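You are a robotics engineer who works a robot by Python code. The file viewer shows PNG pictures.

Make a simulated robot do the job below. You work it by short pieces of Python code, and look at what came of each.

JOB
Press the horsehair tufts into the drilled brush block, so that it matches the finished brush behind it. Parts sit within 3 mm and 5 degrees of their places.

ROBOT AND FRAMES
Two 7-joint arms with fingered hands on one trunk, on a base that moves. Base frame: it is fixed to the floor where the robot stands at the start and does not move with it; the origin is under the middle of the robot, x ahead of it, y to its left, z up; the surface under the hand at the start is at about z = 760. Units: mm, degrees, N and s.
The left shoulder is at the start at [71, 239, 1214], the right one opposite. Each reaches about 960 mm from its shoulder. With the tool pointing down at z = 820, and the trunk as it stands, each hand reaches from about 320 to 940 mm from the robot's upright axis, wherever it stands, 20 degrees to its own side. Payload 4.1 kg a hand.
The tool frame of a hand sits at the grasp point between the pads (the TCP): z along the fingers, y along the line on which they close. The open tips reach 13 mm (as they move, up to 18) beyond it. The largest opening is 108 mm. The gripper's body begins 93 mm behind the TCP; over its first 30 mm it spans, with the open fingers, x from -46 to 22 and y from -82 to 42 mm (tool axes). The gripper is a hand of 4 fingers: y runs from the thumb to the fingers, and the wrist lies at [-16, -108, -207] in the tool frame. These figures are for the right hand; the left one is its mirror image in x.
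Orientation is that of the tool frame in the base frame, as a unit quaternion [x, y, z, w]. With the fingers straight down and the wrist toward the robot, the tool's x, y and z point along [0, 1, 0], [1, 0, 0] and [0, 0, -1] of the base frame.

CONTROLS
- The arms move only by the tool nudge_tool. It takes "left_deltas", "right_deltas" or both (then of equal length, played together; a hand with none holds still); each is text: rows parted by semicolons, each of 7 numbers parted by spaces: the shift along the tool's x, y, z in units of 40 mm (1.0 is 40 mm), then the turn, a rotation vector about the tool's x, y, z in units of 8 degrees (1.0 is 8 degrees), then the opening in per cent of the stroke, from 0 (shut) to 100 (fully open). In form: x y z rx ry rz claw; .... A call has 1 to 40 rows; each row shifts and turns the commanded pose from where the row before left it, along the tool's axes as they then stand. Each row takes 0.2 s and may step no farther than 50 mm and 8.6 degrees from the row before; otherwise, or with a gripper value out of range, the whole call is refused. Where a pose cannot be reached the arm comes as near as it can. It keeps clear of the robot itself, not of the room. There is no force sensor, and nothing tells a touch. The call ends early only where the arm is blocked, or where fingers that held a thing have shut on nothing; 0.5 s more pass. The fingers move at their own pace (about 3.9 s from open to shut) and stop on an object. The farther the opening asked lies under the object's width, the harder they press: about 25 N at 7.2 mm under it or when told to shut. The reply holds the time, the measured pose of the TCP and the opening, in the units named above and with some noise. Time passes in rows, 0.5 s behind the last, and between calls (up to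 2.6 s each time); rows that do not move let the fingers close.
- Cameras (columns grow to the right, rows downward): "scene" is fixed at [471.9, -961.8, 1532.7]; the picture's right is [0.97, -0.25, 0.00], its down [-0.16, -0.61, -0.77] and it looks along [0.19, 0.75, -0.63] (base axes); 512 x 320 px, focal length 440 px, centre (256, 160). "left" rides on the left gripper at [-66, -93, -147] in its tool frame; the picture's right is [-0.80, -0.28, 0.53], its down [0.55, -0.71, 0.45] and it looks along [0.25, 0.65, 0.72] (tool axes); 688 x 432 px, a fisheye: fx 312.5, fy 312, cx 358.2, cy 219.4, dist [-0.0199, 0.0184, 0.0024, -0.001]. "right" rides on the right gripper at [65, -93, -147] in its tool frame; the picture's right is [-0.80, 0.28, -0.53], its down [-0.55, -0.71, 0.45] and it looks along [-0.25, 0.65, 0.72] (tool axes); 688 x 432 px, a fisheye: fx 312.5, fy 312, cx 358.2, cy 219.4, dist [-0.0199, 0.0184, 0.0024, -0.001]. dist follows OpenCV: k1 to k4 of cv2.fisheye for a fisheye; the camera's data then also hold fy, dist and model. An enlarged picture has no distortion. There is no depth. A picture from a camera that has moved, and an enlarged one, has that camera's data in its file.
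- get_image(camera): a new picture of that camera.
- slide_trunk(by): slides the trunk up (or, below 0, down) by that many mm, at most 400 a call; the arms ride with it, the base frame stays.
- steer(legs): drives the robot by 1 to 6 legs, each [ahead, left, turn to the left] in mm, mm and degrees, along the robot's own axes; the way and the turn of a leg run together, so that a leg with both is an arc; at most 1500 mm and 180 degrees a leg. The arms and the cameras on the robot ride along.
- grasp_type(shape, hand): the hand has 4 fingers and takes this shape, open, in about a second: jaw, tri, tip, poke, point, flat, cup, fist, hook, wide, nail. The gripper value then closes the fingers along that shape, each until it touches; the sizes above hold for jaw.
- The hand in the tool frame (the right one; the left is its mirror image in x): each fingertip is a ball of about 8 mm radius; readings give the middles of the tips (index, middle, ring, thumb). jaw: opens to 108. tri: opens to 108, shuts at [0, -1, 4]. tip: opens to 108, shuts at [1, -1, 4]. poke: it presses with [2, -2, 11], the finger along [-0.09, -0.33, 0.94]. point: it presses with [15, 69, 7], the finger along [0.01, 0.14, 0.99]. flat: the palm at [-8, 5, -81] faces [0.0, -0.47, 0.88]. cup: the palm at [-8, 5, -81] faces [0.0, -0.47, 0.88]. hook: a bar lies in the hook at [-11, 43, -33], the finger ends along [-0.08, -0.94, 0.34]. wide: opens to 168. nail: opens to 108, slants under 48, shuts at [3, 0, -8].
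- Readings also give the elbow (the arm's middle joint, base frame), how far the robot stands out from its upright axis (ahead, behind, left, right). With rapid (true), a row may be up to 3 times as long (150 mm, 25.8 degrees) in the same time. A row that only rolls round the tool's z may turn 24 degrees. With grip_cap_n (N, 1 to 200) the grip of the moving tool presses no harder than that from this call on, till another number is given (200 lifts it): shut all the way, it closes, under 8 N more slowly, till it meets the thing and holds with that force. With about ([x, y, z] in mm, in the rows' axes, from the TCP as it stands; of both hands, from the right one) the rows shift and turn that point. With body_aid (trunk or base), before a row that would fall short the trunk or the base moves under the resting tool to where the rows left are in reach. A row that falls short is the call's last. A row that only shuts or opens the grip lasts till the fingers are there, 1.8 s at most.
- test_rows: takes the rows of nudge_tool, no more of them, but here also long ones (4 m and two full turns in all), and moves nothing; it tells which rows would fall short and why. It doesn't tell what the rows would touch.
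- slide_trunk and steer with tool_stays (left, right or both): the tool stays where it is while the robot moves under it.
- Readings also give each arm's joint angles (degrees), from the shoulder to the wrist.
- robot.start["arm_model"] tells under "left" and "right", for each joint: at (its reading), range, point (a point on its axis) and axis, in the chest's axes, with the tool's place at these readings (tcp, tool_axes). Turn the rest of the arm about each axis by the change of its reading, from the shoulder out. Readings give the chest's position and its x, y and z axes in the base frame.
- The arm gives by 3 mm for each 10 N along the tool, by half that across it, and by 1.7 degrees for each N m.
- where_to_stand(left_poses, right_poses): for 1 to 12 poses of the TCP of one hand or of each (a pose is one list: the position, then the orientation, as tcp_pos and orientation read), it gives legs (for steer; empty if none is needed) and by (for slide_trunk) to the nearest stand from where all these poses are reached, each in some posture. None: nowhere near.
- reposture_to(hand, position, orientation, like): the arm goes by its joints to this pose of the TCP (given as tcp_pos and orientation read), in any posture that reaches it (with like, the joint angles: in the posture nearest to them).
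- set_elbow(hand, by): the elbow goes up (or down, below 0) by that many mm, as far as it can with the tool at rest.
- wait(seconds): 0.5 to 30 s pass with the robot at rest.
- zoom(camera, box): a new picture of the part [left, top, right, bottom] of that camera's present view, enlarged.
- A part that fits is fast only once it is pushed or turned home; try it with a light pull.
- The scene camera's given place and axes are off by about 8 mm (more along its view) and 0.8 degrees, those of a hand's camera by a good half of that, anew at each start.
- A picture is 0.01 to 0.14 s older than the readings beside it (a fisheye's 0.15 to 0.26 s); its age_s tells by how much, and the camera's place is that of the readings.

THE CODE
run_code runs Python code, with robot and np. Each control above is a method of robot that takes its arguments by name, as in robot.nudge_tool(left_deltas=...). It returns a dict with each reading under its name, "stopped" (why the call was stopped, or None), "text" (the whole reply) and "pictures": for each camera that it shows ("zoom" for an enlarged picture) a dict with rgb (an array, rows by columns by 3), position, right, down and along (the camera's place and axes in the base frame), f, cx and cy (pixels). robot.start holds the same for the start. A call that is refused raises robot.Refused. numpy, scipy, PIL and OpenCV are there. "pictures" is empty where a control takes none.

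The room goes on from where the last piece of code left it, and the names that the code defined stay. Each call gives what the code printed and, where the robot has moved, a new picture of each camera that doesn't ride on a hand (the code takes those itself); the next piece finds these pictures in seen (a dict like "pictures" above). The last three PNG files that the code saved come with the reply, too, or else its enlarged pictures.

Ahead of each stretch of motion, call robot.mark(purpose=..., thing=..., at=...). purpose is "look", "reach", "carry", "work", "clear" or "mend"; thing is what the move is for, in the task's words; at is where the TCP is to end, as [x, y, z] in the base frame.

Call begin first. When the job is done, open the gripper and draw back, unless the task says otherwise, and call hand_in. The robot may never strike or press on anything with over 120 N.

Request:
begin()

```text
The code runs in /workdir/runs/start0.
clock: 0.0
left_tcp_pos: [429.1, 479.6, 1004.2]
left_orientation: [0.707, 0.707, -0.001, -0.001]
left_width: 108.0
left_shape: jaw
left_fingertips: [[-8.0, 60.7, 4.0], [9.7, 60.5, 4.2], [27.7, 61.4, -0.3], [7.2, -61.9, 1.9]]
left_joint angles: [1.6, 42.6, 29.8, 141.4, 53.8, -109.0, 18.7]
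left_elbow: [110.1, 507.8, 944.6]
right_tcp_pos: [589.6, 115.8, 1051.1]
right_orientation: [0.707, 0.708, -0.001, 0.0]
right_width: 107.8
right_shape: jaw
right_fingertips: [[9.0, 60.7, 4.4], [-10.6, 62.3, 4.3], [-27.5, 61.4, -0.9], [-7.0, -60.9, 1.8]]
right_joint angles: [87.3, 21.4, -60.6, 91.3, -128.5, 97.3, -100.3]
right_elbow: [476.9, -237.1, 1228.6]
trunk travel left (down, up): [-721.0, 219.0]
robot x, y, heading: [-0.1, -4.0, -0.1]
stands out: [672.0, 289.0, 593.0, 316.0]
chest position: [3.9, 1.8, 1213.0]
chest axes: [[1.0, 0.0, -0.0034], [0.0, 1.0, -0.002], [0.0034, 0.002, 1.0]]
at 0 s; pictures: scene
```

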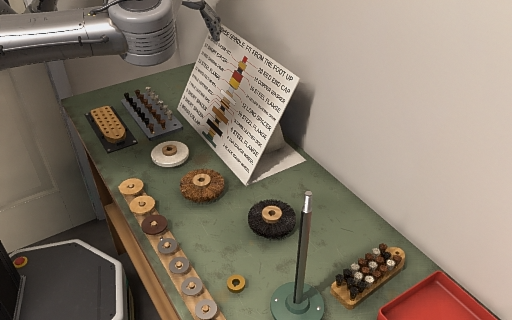

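```python
from PIL import Image
import json
print(robot.start.keys())
print(robot.start['text'])
print(robot.start['arm_model'])
def save(p,name):
    Image.fromarray(np.asarray(p['rgb']).astype(np.uint8)).save(name)
def info(p):
    return {k:v for k,v in p.items() if k!='rgb'}
print(info(robot.start['pictures']['scene']))
r=robot.zoom(camera='scene',box=[75,75,195,160]); z1=r['pictures']['zoom']; save(z1,'z1.png'); print(info(z1), z1['rgb'].shape)
r=robot.zoom(camera='scene',box=[320,235,420,315]); z2=r['pictures']['zoom']; save(z2,'z2.png'); print(info(z2))
r=robot.zoom(camera='scene',box=[0,0,512,320]); z3=r['pictures']['zoom']; save(z3,'z3.png')
```

```text
dict_keys(['stopped', 'text', 'clock', 'left_tcp_pos', 'left_orientation', 'left_width', 'left_shape', 'left_fingertips', 'left_joint angles', 'left_elbow', 'right_tcp_pos', 'right_orientation', 'right_width', 'right_shape', 'right_fingertips', 'right_joint angles', 'right_elbow', 'trunk travel left (down, up)', 'robot x, y, heading', 'stands out', 'chest position', 'chest axes', 'pictures', 'arm_model'])
clock: 0.0
left_tcp_pos: [429.1, 479.6, 1004.2]
left_orientation: [0.707, 0.707, -0.001, -0.001]
left_width: 108.0
left_shape: jaw
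left_fingertips: [[-8.0, 60.7, 4.0], [9.7, 60.5, 4.2], [27.7, 61.4, -0.3], [7.2, -61.9, 1.9]]
left_joint angles: [1.6, 42.6, 29.8, 141.4, 53.8, -109.0, 18.7]
left_elbow: [110.1, 507.8, 944.6]
right_tcp_pos: [589.6, 115.8, 1051.1]
right_orientation: [0.707, 0.708, -0.001, 0.0]
right_width: 107.8
right_shape: jaw
right_fingertips: [[9.0, 60.7, 4.4], [-10.6, 62.3, 4.3], [-27.5, 61.4, -0.9], [-7.0, -60.9, 1.8]]
right_joint angles: [87.3, 21.4, -60.6, 91.3, -128.5, 97.3, -100.3]
right_elbow: [476.9, -237.1, 1228.6]
trunk travel left (down, up): [-721.0, 219.0]
robot x, y, heading: [-0.1, -4.0, -0.1]
stands out: [672.0, 289.0, 593.0, 316.0]
chest position: [3.9, 1.8, 1213.0]
chest axes: [[1.0, 0.0, -0.0034], [0.0, 1.0, -0.002], [0.0034, 0.002, 1.0]]
{'left': {'at': [1.62, 42.58, 29.79, 141.35, 53.75, -108.95, 18.71], 'range': [[-66.0, 170.0], [-23.0, 147.0], [-147.0, 147.0], [2.0, 144.0], [-164.0, 164.0], [-115.0, 115.0], [-172.0, 172.0]], 'point': [[65.8, 163.2, 0.9], [66.4, 236.8, 1.0], [69.7, 314.7, -83.4], [104.3, 507.7, -268.8], [180.5, 497.5, -189.7], [312.8, 490.5, 2.9], [346.2, 490.7, -40.9]], 'axis': [[0.001, -0.9547, -0.2974], [0.9995, -0.0084, 0.0304], [-0.028, -0.678, 0.7345], [0.5091, -0.6421, -0.5732], [-0.5153, 0.306, -0.8005], [-0.2549, -0.9465, -0.1977], [-0.6065, -0.0028, 0.7951]], 'slides': [False, False, False, False, False, False, False], 'tcp': [422.2, 475.1, -203.5], 'tool_axes': [[-0.0002, 1.0, 0.0033], [1.0, 0.0001, 0.0059], [0.0059, 0.0033, -1.0]]}, 'right': {'at': [87.25, 21.36, -60.6, 91.27, -128.53, 97.29, -100.3], 'range': [[-66.0, 170.0], [-23.0, 147.0], [-147.0, 147.0], [2.0, 144.0], [-164.0, 164.0], [-115.0, 115.0], [-172.0, 172.0]], 'point': [[65.8, -168.1, 0.2], [87.5, -235.6, 19.9], [201.9, -245.2, 17.5], [471.7, -236.9, 18.6], [509.9, -135.8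, 40.4], [473.3, 94.9, 49.0], [506.6, 95.0, 5.2]], 'axis': [[-0.001, -0.9559, 0.2936], [-0.0446, -0.2933, -0.955], [0.9963, -0.0836, -0.0209], [0.0027, -0.2119, 0.9773], [0.064, 0.9753, 0.2113], [-0.7823, 0.1805, -0.5961], [0.6065, 0.0024, -0.7951]], 'slides': [False, False, False, False, False, False, False], 'tcp': [582.7, 111.7, -157.3], 'tool_axes': [[0.0, 1.0, 0.0031], [1.0, 0.0, 0.0058], [0.0058, 0.0031, -1.0]]}}
{'position': array([ 471.9, -961.8, 1532.7]), 'right': array([ 0.968 , -0.2511,  0.    ]), 'down': array([-0.1594, -0.6146, -0.7726]), 'along': array([ 0.194 ,  0.7478, -0.6349]), 'f': 439.6, 'cx': 256.0, 'cy': 160.0, 'age_s': 0.096}
{'position': array([ 471.9, -961.8, 1532.7]), 'right': array([ 0.968 , -0.2511,  0.    ]), 'down': array([-0.1594, -0.6146, -0.7726]), 'along': array([ 0.194 ,  0.7478, -0.6349]), 'f': 1655.0, 'cx': 711.5, 'cy': 320.0, 'age_s': 0.096} (320, 512, 3)
{'position': array([ 471.9, -961.8, 1532.7]), 'right': array([ 0.968 , -0.2511,  0.    ]), 'down': array([-0.1594, -0.6146, -0.7726]), 'along': array([ 0.194 ,  0.7478, -0.6349]), 'f': 1758.4, 'cx': -200.0, 'cy': -300.0, 'age_s': 0.096}
at 0 s; pictures: z1.png, z2.png, z3.png
```

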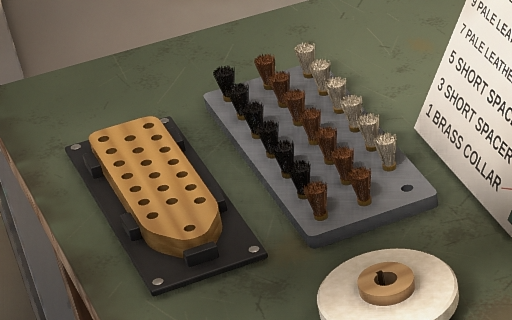

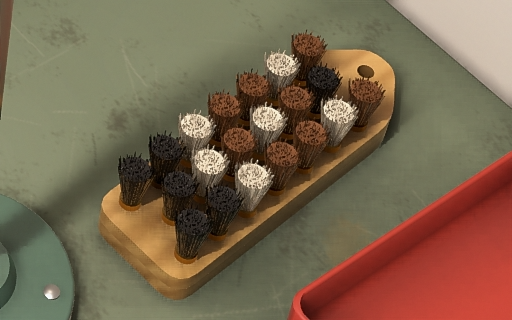

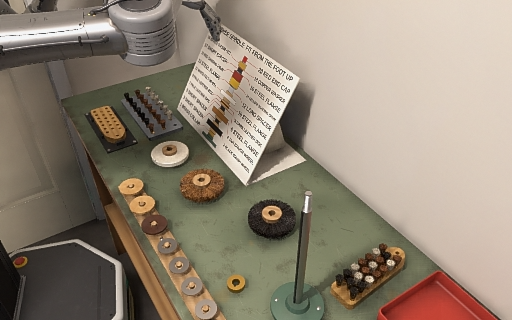

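```python
r=robot.get_image(camera='left'); L0=r['pictures']['left']; save(L0,'l0.png'); print(info(L0))
r=robot.get_image(camera='right'); R0=r['pictures']['right']; save(R0,'r0.png'); print(info(R0))
r=robot.zoom(camera='scene',box=[328,243,413,309]); z2=r['pictures']['zoom']; print(info(z2), z2['rgb'].shape)
Image.fromarray(z2['rgb']).resize((1280,800),Image.LANCZOS).save('z2.png')
```

```text
{'position': array([ 336.1,  413.5, 1152.4]), 'right': array([-0.2839, -0.7978, -0.532 ]), 'down': array([-0.7056,  0.5494, -0.4474]), 'along': array([ 0.6493,  0.2485, -0.7188]), 'f': 312.5, 'cx': 358.2, 'cy': 219.4, 'fy': 312.0, 'dist': array([-0.0199,  0.0184,  0.0024, -0.001 ]), 'model': 'fisheye', 'age_s': 0.205}
{'position': array([ 498.1,  181.1, 1198.7]), 'right': array([ 0.2835, -0.7973,  0.5329]), 'down': array([-0.7073, -0.5491, -0.4453]), 'along': array([ 0.6476, -0.2506, -0.7196]), 'f': 312.5, 'cx': 358.2, 'cy': 219.4, 'fy': 312.0, 'dist': array([-0.0199,  0.0184,  0.0024, -0.001 ]), 'model': 'fisheye', 'age_s': 0.166}
{'position': array([ 471.9, -961.8, 1532.7]), 'right': array([ 0.968 , -0.2511,  0.    ]), 'down': array([-0.1594, -0.6146, -0.7726]), 'along': array([ 0.194 ,  0.7478, -0.6349]), 'f': 2131.4, 'cx': -299.2, 'cy': -402.4, 'age_s': 0.096} (320, 512, 3)
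at 0 s; pictures: l0.png, r0.png, z2.png
```

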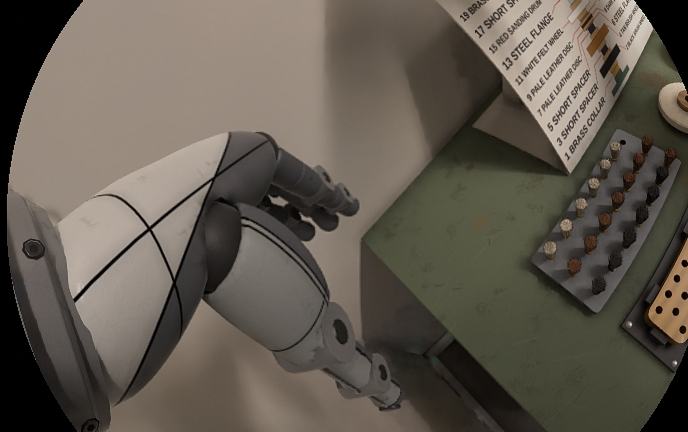

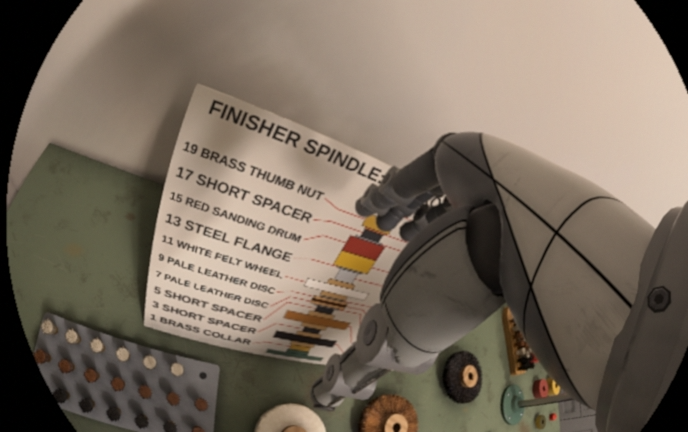

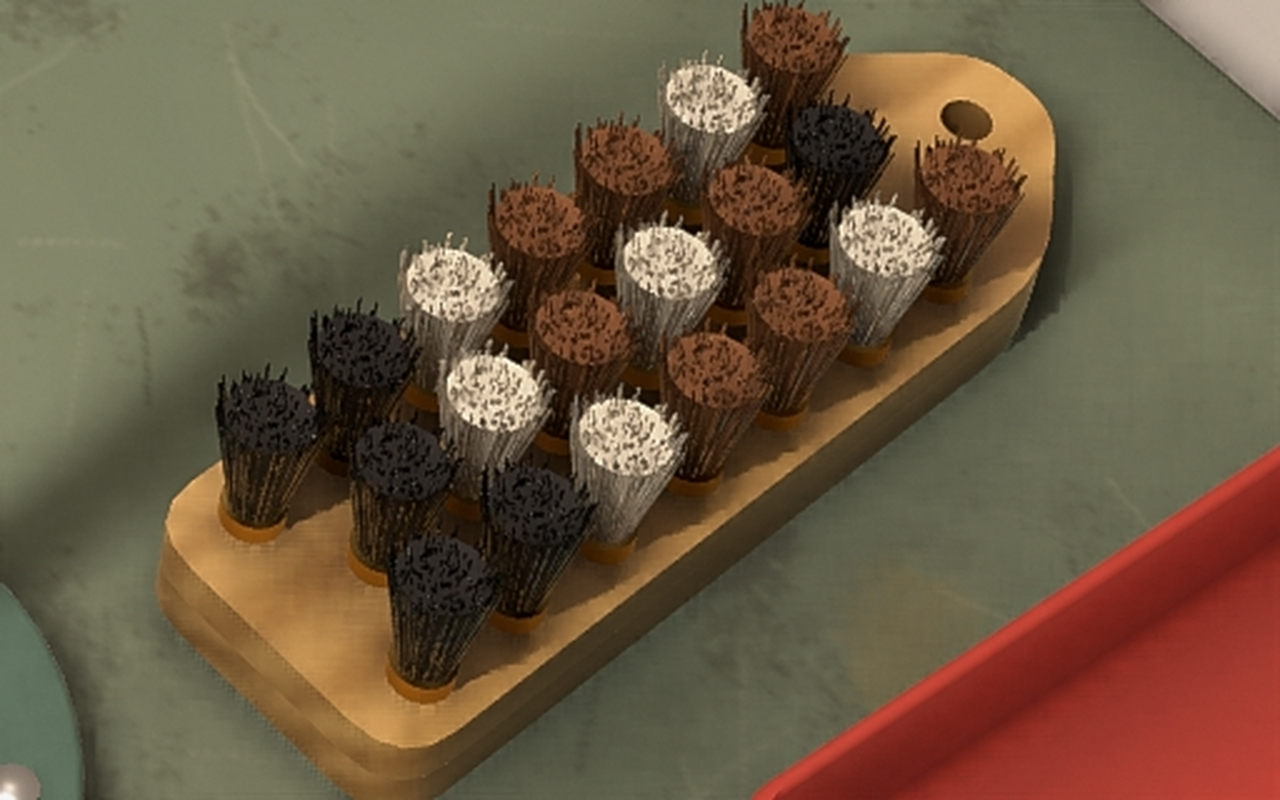

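```python
def zm(cam,box,name=None,s=2):
    p=robot.zoom(camera=cam,box=[float(b) for b in box])['pictures']['zoom']
    if name:
        im=Image.fromarray(p['rgb']); im.resize((int(im.width*s),int(im.height*s)),Image.LANCZOS).save(name)
    return p
zb=zm('scene',[68,100,153,153],'zb.png',2.5); print(info(zb))
zr=zm('scene',[110,84,196,138],'zr.png',2.5); print(info(zr))
zl=zm('left',[510,120,688,330],'zl.png',2); print(info(zl), zl['rgb'].shape)
```

```text
{'position': array([ 471.9, -961.8, 1532.7]), 'right': array([ 0.968 , -0.2511,  0.    ]), 'down': array([-0.1594, -0.6146, -0.7726]), 'along': array([ 0.194 ,  0.7478, -0.6349]), 'f': 2647.9, 'cx': 1132.4, 'cy': 361.8, 'age_s': 0.096}
{'position': array([ 471.9, -961.8, 1532.7]), 'right': array([ 0.968 , -0.2511,  0.    ]), 'down': array([-0.1594, -0.6146, -0.7726]), 'along': array([ 0.194 ,  0.7478, -0.6349]), 'f': 2605.0, 'cx': 866.4, 'cy': 450.4, 'age_s': 0.096}
{'position': array([ 336.1,  413.5, 1152.4]), 'right': array([-0.2839, -0.7978, -0.532 ]), 'down': array([-0.7056,  0.5494, -0.4474]), 'along': array([ 0.6493,  0.2485, -0.7188]), 'f': 503.6, 'cx': -267.2, 'cy': 325.4, 'age_s': 0.205} (688, 688, 3)
at 0 s; pictures: zb.png, zr.png, zl.png
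```

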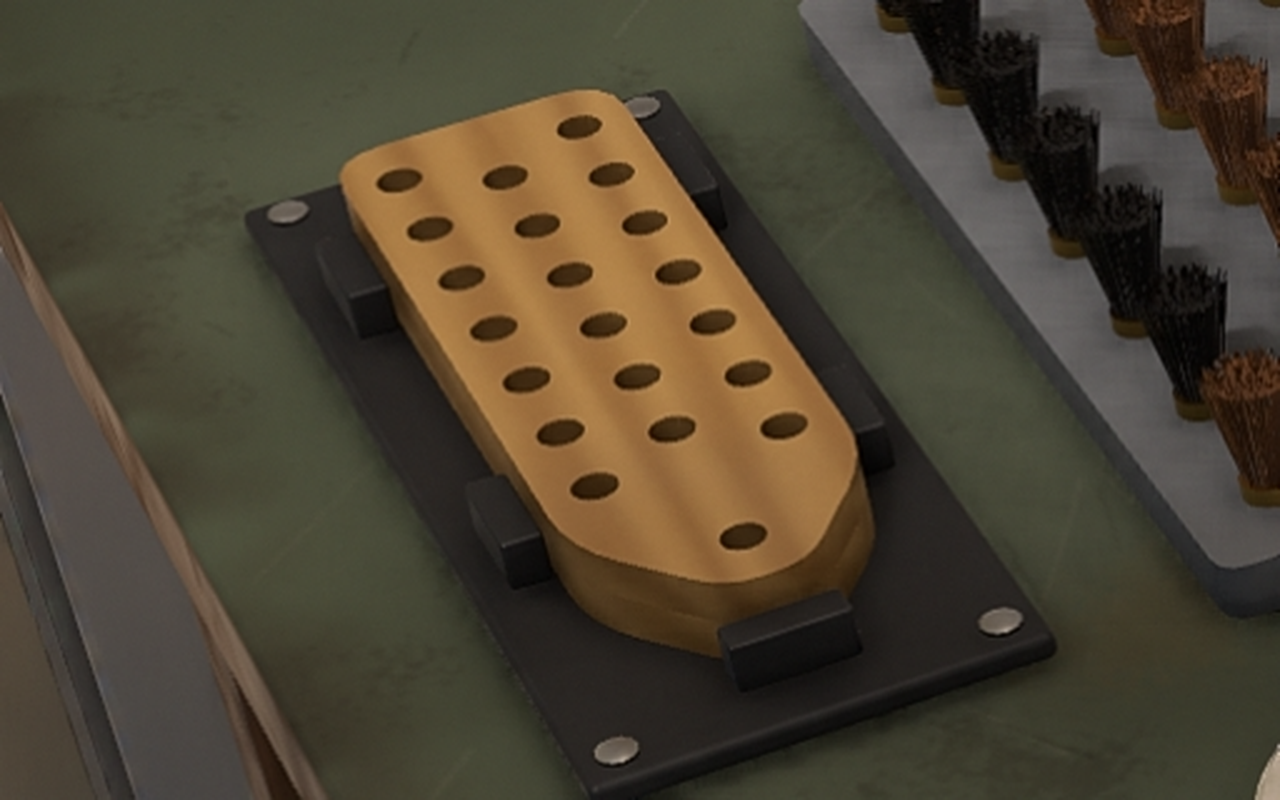

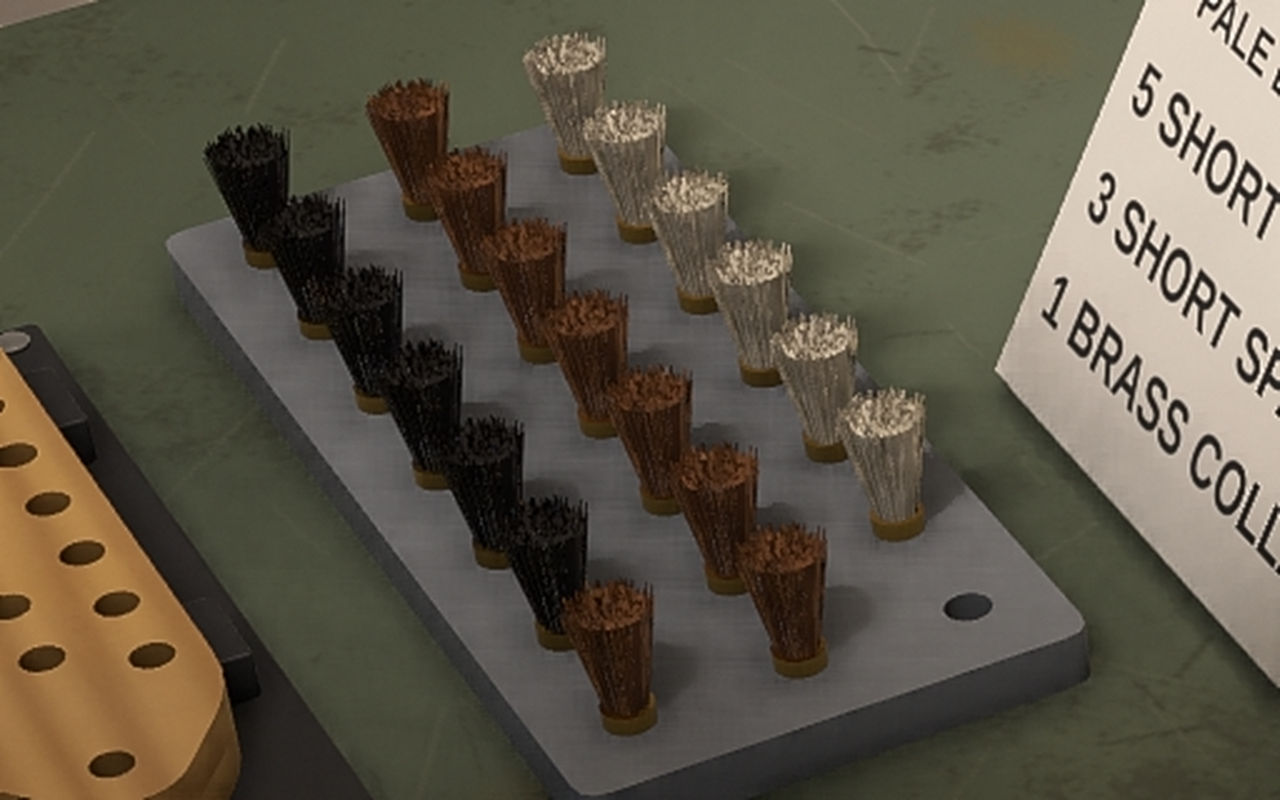

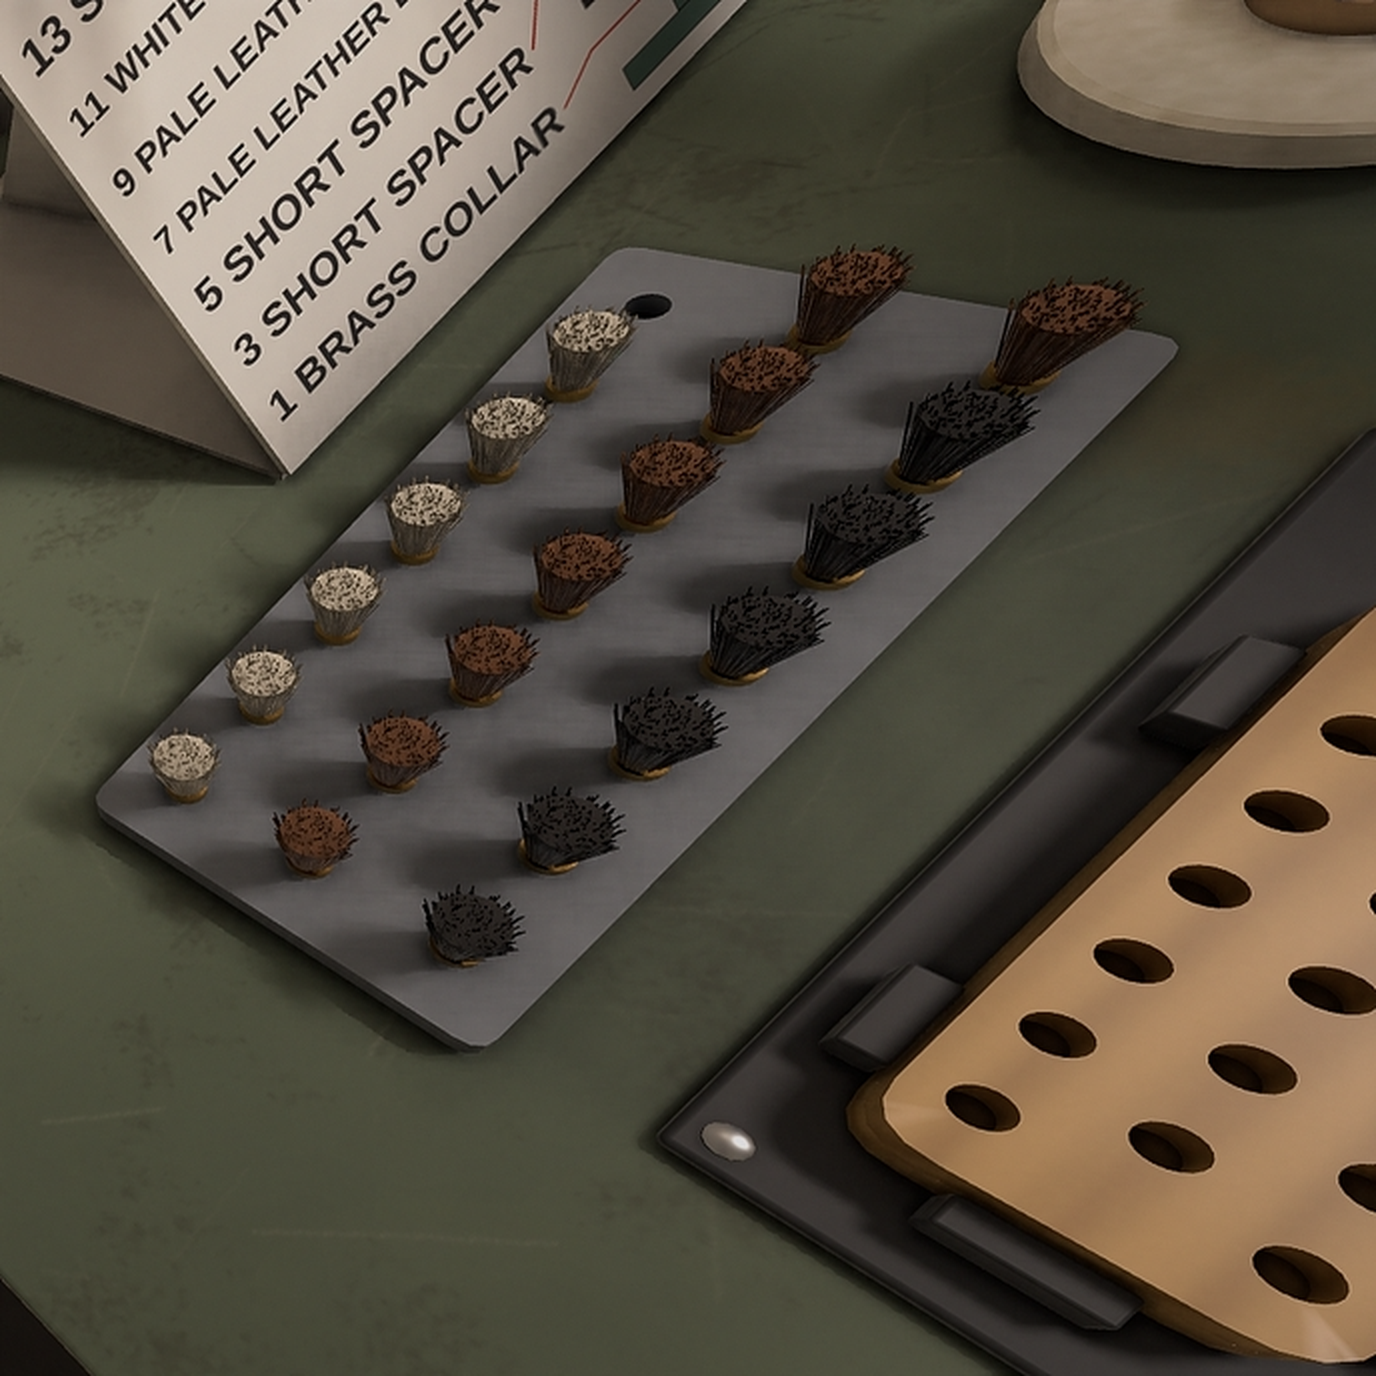

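```python
import cv2
from scipy.spatial.transform import Rotation as Rot
from scipy.optimize import least_squares
np.set_printoptions(precision=2,suppress=True,linewidth=160)
def camR(p): return np.array([p['right'],p['down'],p['along']]).T
def ray(p,uv):
    u,v=uv
    if p.get('model')=='fisheye':
        K=np.array([[p['f'],0,p['cx']],[0,p['fy'],p['cy']],[0,0,1]])
        q=cv2.fisheye.undistortPoints(np.array([[[u,v]]],float),K,np.array(p['dist']))[0,0]
        d=np.array([q[0],q[1],1])
    else: d=np.array([(u-p['cx'])/p['f'],(v-p['cy'])/p.get('fy',p['f']),1])
    d=camR(p)@d
    return np.array(p['position'],float),d/np.linalg.norm(d)
def onz(p,uv,z):
    o,d=ray(p,uv); return o+d*(z-o[2])/d[2]
def proj(p,X):
    X=np.atleast_2d(X).astype(float); c=(X-p['position'])@np.linalg.inv(camR(p)).T
    if p.get('model')=='fisheye':
        r=np.hypot(c[:,0],c[:,1]); th=np.arctan2(r,c[:,2]); k=p['dist']
        td=th*(1+k[0]*th**2+k[1]*th**4+k[2]*th**6+k[3]*th**8)
        return np.c_[p['cx']+p['f']*td*c[:,0]/r,p['cy']+p['fy']*td*c[:,1]/r]
    return np.c_[p['cx']+p['f']*c[:,0]/c[:,2],p['cy']+p.get('fy',p['f'])*c[:,1]/c[:,2]]
def tri(rays):
    A=np.zeros((3,3));b=np.zeros(3)
    for o,d in rays:
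        M=np.eye(3)-np.outer(d,d);A+=M;b+=M@o
    X=np.linalg.solve(A,b)
    return X,[np.linalg.norm(np.cross(X-o,d)) for o,d in rays]
A=np.array
print('rack hole',tri([ray(zr,A([968,606])/2.5),ray(zl,A([647,306])/2)]))
print('white top 0',tri([ray(zr,A([565,53])/2.5),ray(zl,A([184,756])/2)]))
print('white top 5',tri([ray(zr,A([884,414])/2.5),ray(zl,A([591,330])/2)]))
print('black top 0',tri([ray(zr,A([247,147])/2.5),ray(zl,A([475,922])/2)]))
print('brown top 6',tri([ray(zr,A([609,604])/2.5),ray(zl,A([1079,307])/2)]))
print('hole far 0',tri([ray(zb,A([579,127])/2.5),ray(zl,A([982,1108])/2)]))
print('hole far 4',tri([ray(zb,A([712,322])/2.5),ray(zl,A([1287,811])/2)]))
print('hole mid 0',tri([ray(zb,A([505,177])/2.5),ray(zl,A([1171,1147])/2)]))
print('hole near 0',tri([ray(zb,A([399,180])/2.5),ray(zl,A([1300,1274])/2)]))
print('card corner',tri([ray(zr,A([997,371])/2.5),ray(zl,A([287,476])/2)]))
print('screw',tri([ray(zb,A([640,106])/2.5),ray(zl,A([728,1141])/2)]))
zR=zm('right',[20,300,230,432],'zR.png',2); print(info(zR), zR['rgb'].shape)
zR2=zm('right',[290,140,500,420],'zR2.png',2); print(info(zR2), zR2['rgb'].shape)
zL2=zm('left',[220,130,430,420],'zL2.png',2); print(info(zL2), zL2['rgb'].shape)
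```

```text
rack hole (array([509.45, 141.42, 782.63]), [np.float64(0.04460555440631778), np.float64(0.044605554406351174)])
white top 0 (array([447.13, 334.81, 810.23]), [np.float64(0.45506145971806805), np.float64(0.4550614597180027)])
white top 5 (array([499.27, 173.92, 809.48]), [np.float64(0.06396147726307465), np.float64(0.06396147726293004)])
black top 0 (array([378.93, 312.73, 809.59]), [np.float64(0.8259466350472081), np.float64(0.8259466350472445)])
brown top 6 (array([441.02, 119.57, 809.86]), [np.float64(0.22708222043445417), np.float64(0.22708222043442347)])
hole far 0 (array([314.64, 267.12, 794.07]), [np.float64(0.9858938243021714), np.float64(0.9858938243022418)])
hole far 4 (array([340.11, 187.23, 794.38]), [np.float64(0.8306915320190426), np.float64(0.8306915320190811)])
hole mid 0 (array([300.23, 251.44, 794.13]), [np.float64(1.0147186919993094), np.float64(1.0147186919992894)])
hole near 0 (array([279.5 , 255.67, 794.08]), [np.float64(1.0783732425777781), np.float64(1.0783732425778585)])
card corner (array([525.73, 238.85, 775.  ]), [np.float64(0.025601007882870938), np.float64(0.025601007882766046)])
screw (array([323.45, 300.17, 777.35]), [np.float64(0.9688314771705703), np.float64(0.9688314771706854)])
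{'position': array([ 498.1,  181.1, 1198.7]), 'right': array([ 0.28, -0.8 ,  0.53]), 'down': array([-0.71, -0.55, -0.45]), 'along': array([ 0.65, -0.25, -0.72]), 'f': 369.4, 'cx': 792.0, 'cy': -104.3, 'age_s': 0.166} (688, 688, 3)
{'position': array([ 498.1,  181.1, 1198.7]), 'right': array([ 0.28, -0.8 ,  0.53]), 'down': array([-0.71, -0.55, -0.45]), 'along': array([ 0.65, -0.25, -0.72]), 'f': 621.4, 'cx': 244.0, 'cy': 174.8, 'age_s': 0.166} (688, 688, 3)
{'position': array([ 336.1,  413.5, 1152.4]), 'right': array([-0.28, -0.8 , -0.53]), 'down': array([-0.71,  0.55, -0.45]), 'along': array([ 0.65,  0.25, -0.72]), 'f': 603.6, 'cx': 431.2, 'cy': 191.9, 'age_s': 0.205} (688, 688, 3)
at 0 s; pictures: zR.png, zR2.png, zL2.png
```

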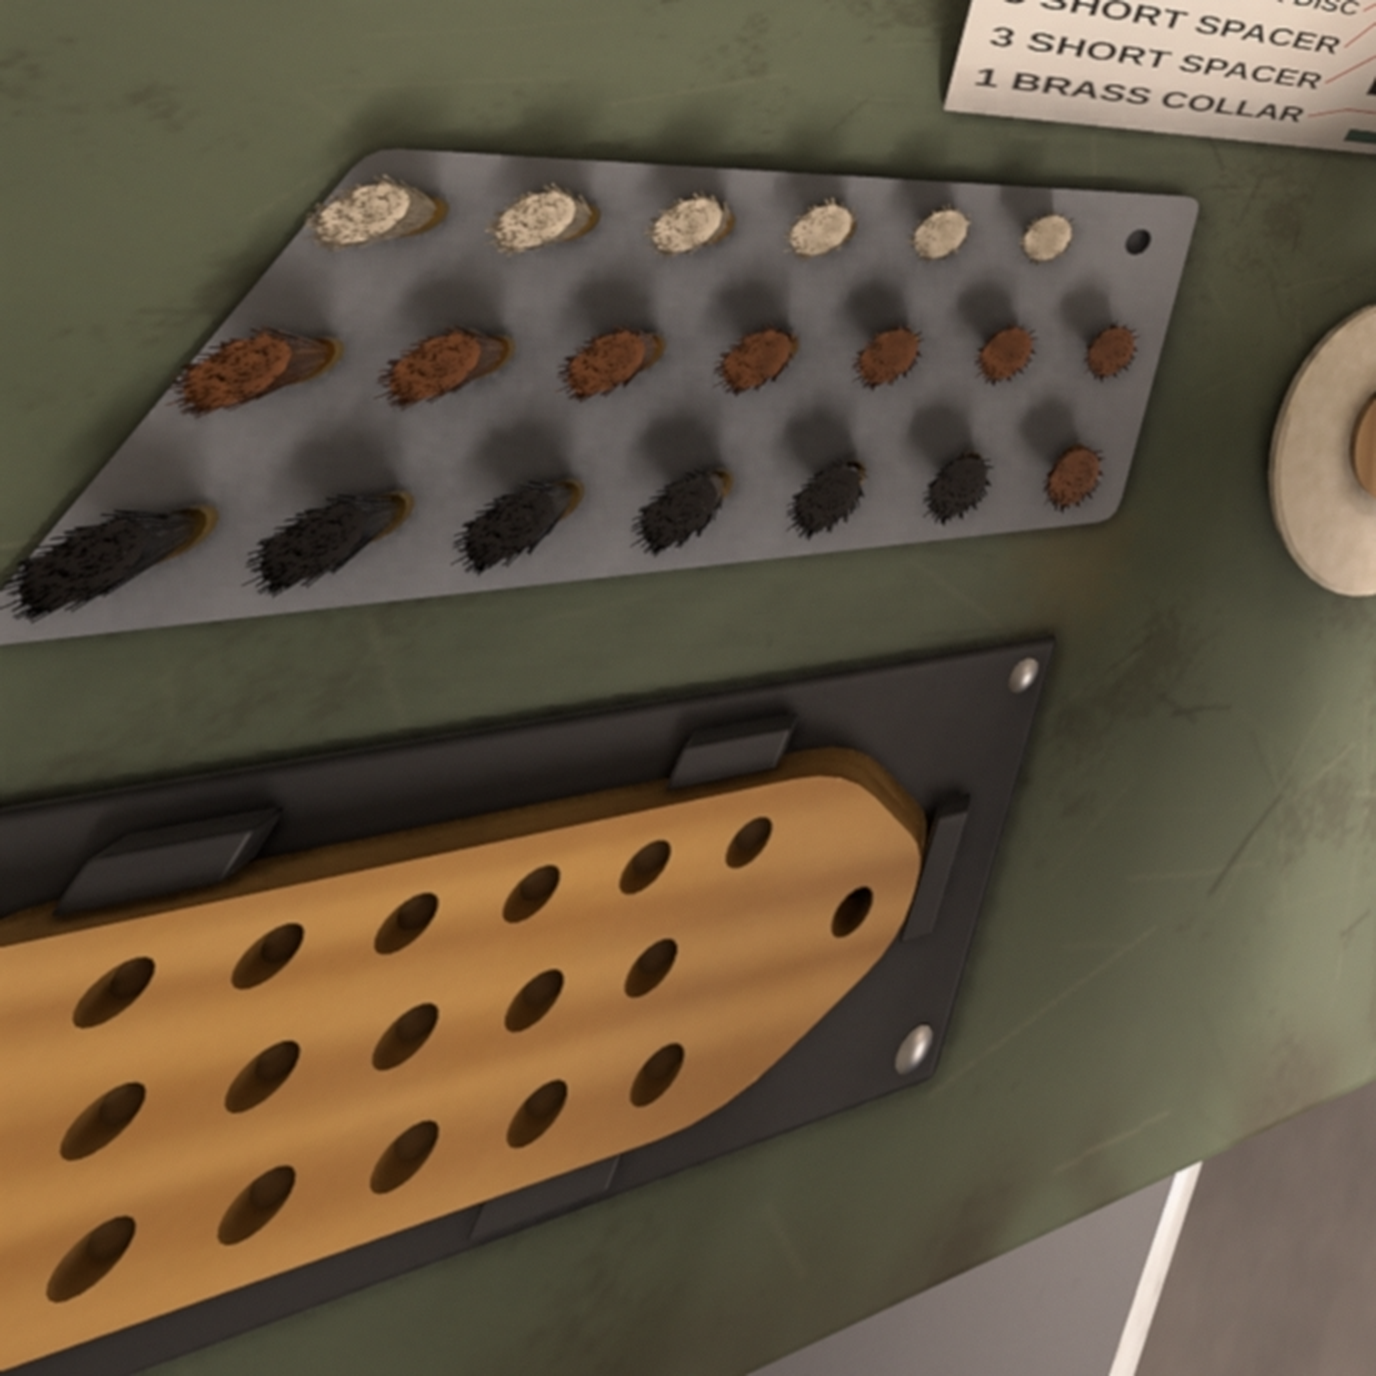

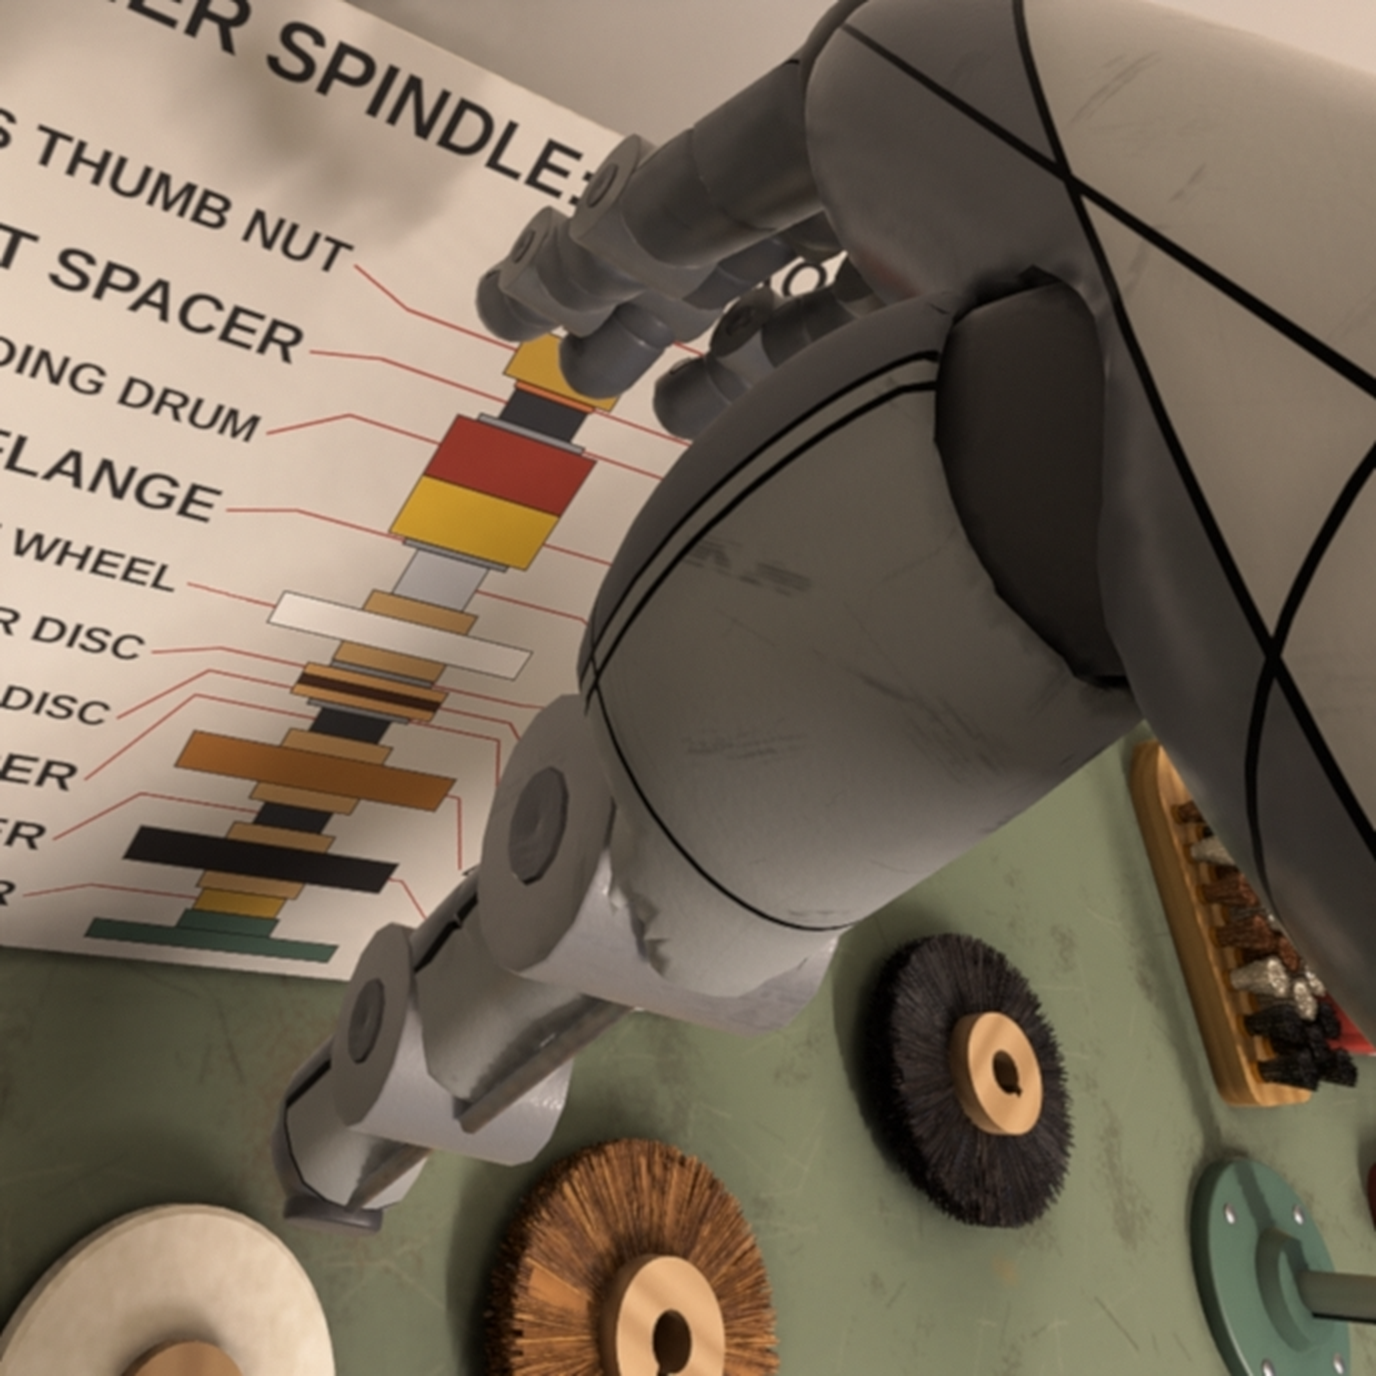

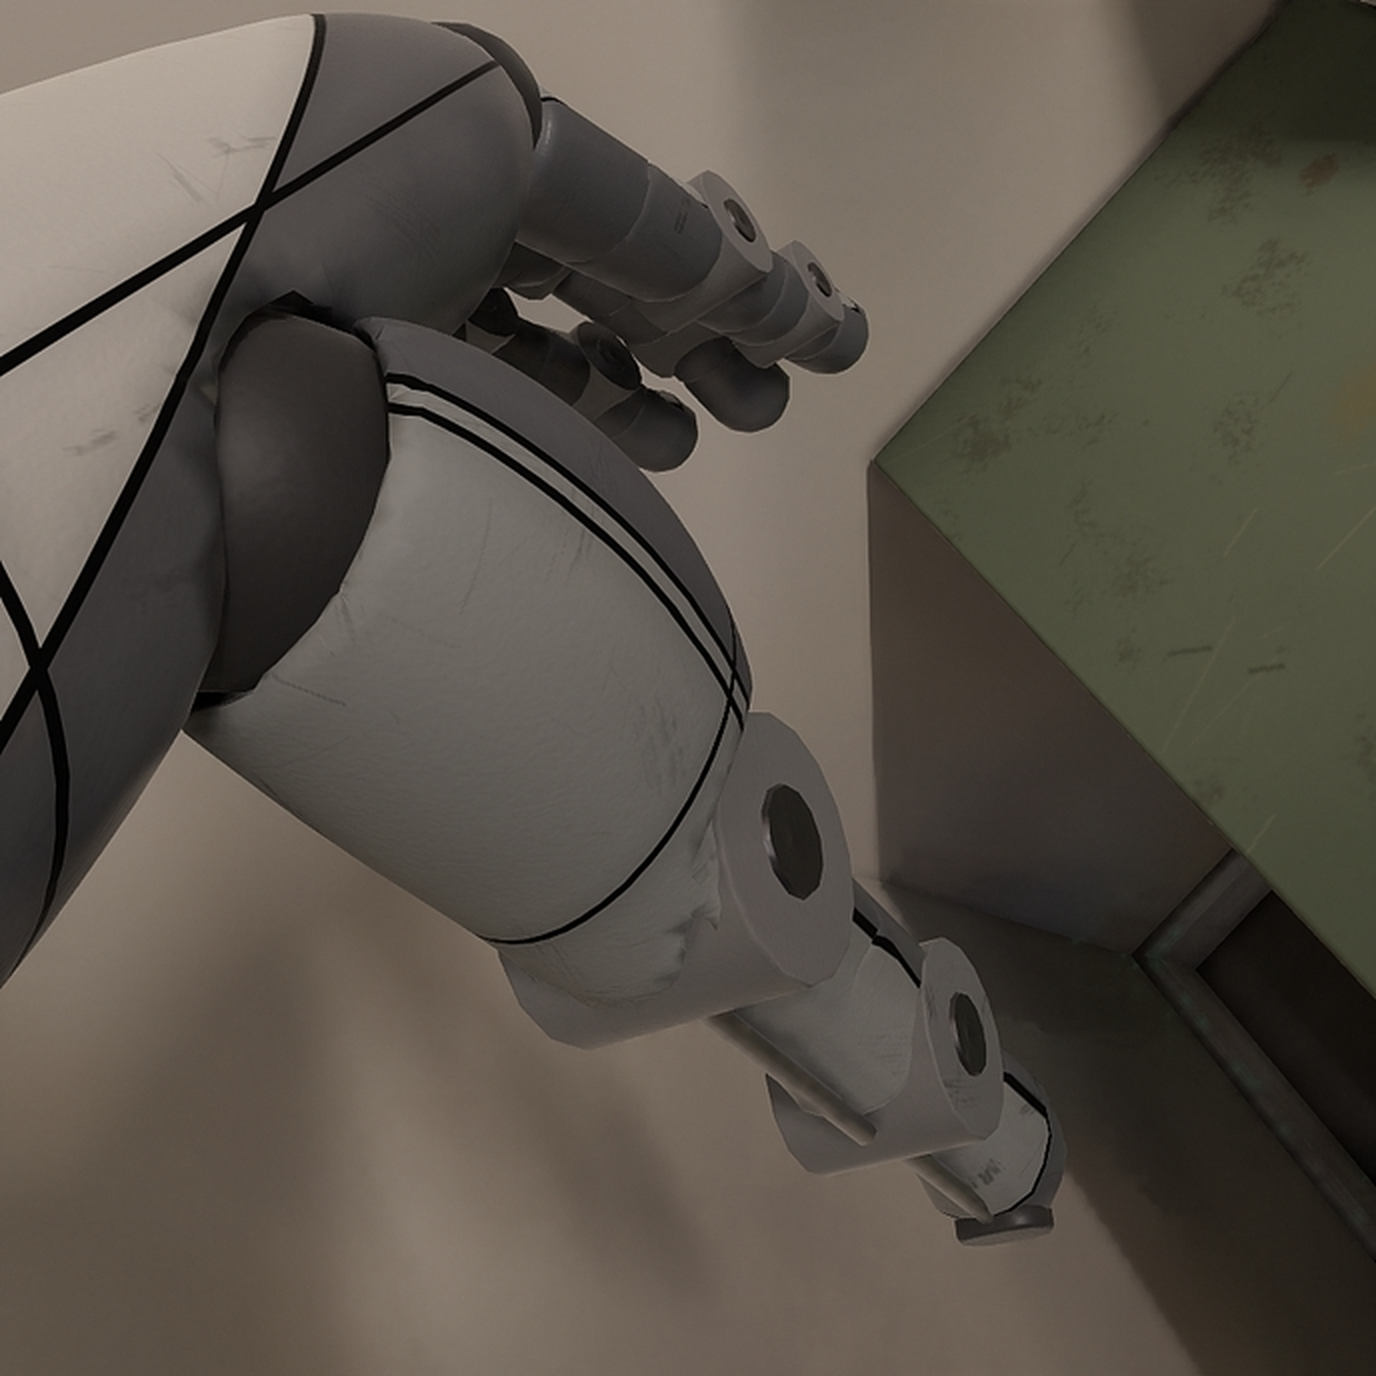

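```python
print('rack hole',tri([ray(zr,A([968,606])/2.5),ray(zl,A([647,306])/2),ray(zR,A([1138,241])/2)]))
print('rack hole LR',tri([ray(zl,A([647,306])/2),ray(zR,A([1138,241])/2)]))
print('far4 LR',tri([ray(zl,A([1287,811])/2),ray(zR,A([531,894])/2)]))
print('far4 SR',tri([ray(zb,A([712,322])/2.5),ray(zR,A([531,894])/2)]))
print('card LR',tri([ray(zl,A([287,476])/2),ray(zR,A([944,109])/2)]))
def rect(p,O,U,V,ur,vr,s=6):
    us=np.arange(ur[0]*s,ur[1]*s+1)/s; vs=np.arange(vr[0]*s,vr[1]*s+1)/s
    uu,vv=np.meshgrid(us,vs)
    X=A(O)+uu.reshape(-1,1)*A(U)+vv.reshape(-1,1)*A(V)
    q=proj(p,X)-0.5
    return cv2.remap(np.ascontiguousarray(p['rgb']),q[:,0].reshape(uu.shape).astype(np.float32),q[:,1].reshape(uu.shape).astype(np.float32),cv2.INTER_CUBIC)
th=np.radians(17.8); EU=A([np.sin(th),-np.cos(th),0]); EV=A([np.cos(th),np.sin(th),0]); EZ=A([0,0,1.])
ims=[rect(p,[297,261.4,794],EU,-EV,(-30,175),(-42,42),5) for p in (zb,zl,zR)]
Image.fromarray(np.vstack(ims)).save('a.png')
zt=zm('left',[600,128,688,200],'zt.png',2); print(info(zt))
zt2=zm('scene',[140,112,176,135],'zt2.png',2.5); print(info(zt2))
```

```text
rack hole (array([510.44, 144.74, 782.06]), [np.float64(1.7056953193724507), np.float64(3.333244692822084), np.float64(4.181721422311241)])
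rack hole LR (array([509.82, 146.91, 787.63]), [np.float64(3.2321131356093686), np.float64(3.2321131356093677)])
far4 LR (array([343.48, 191.97, 798.35]), [np.float64(3.173246004162577), np.float64(3.1732460041626123)])
far4 SR (array([340.53, 194.06, 789.  ]), [np.float64(2.2371126304013615), np.float64(2.237112630401366)])
card LR (array([525.97, 241.98, 779.  ]), [np.float64(2.5333321501721393), np.float64(2.533332150172171)])
{'position': array([ 336.1,  413.5, 1152.4]), 'right': array([-0.28, -0.8 , -0.53]), 'down': array([-0.71,  0.55, -0.45]), 'along': array([ 0.65,  0.25, -0.72]), 'f': 797.1, 'cx': -786.0, 'cy': 579.9, 'age_s': 0.205}
{'position': array([ 471.9, -961.8, 1532.7]), 'right': array([ 0.97, -0.25,  0.  ]), 'down': array([-0.16, -0.61, -0.77]), 'along': array([ 0.19,  0.75, -0.63]), 'f': 6116.1, 'cx': 1619.5, 'cy': 667.8, 'age_s': 0.096}
at 0 s; pictures: a.png, zt.png, zt2.png
```

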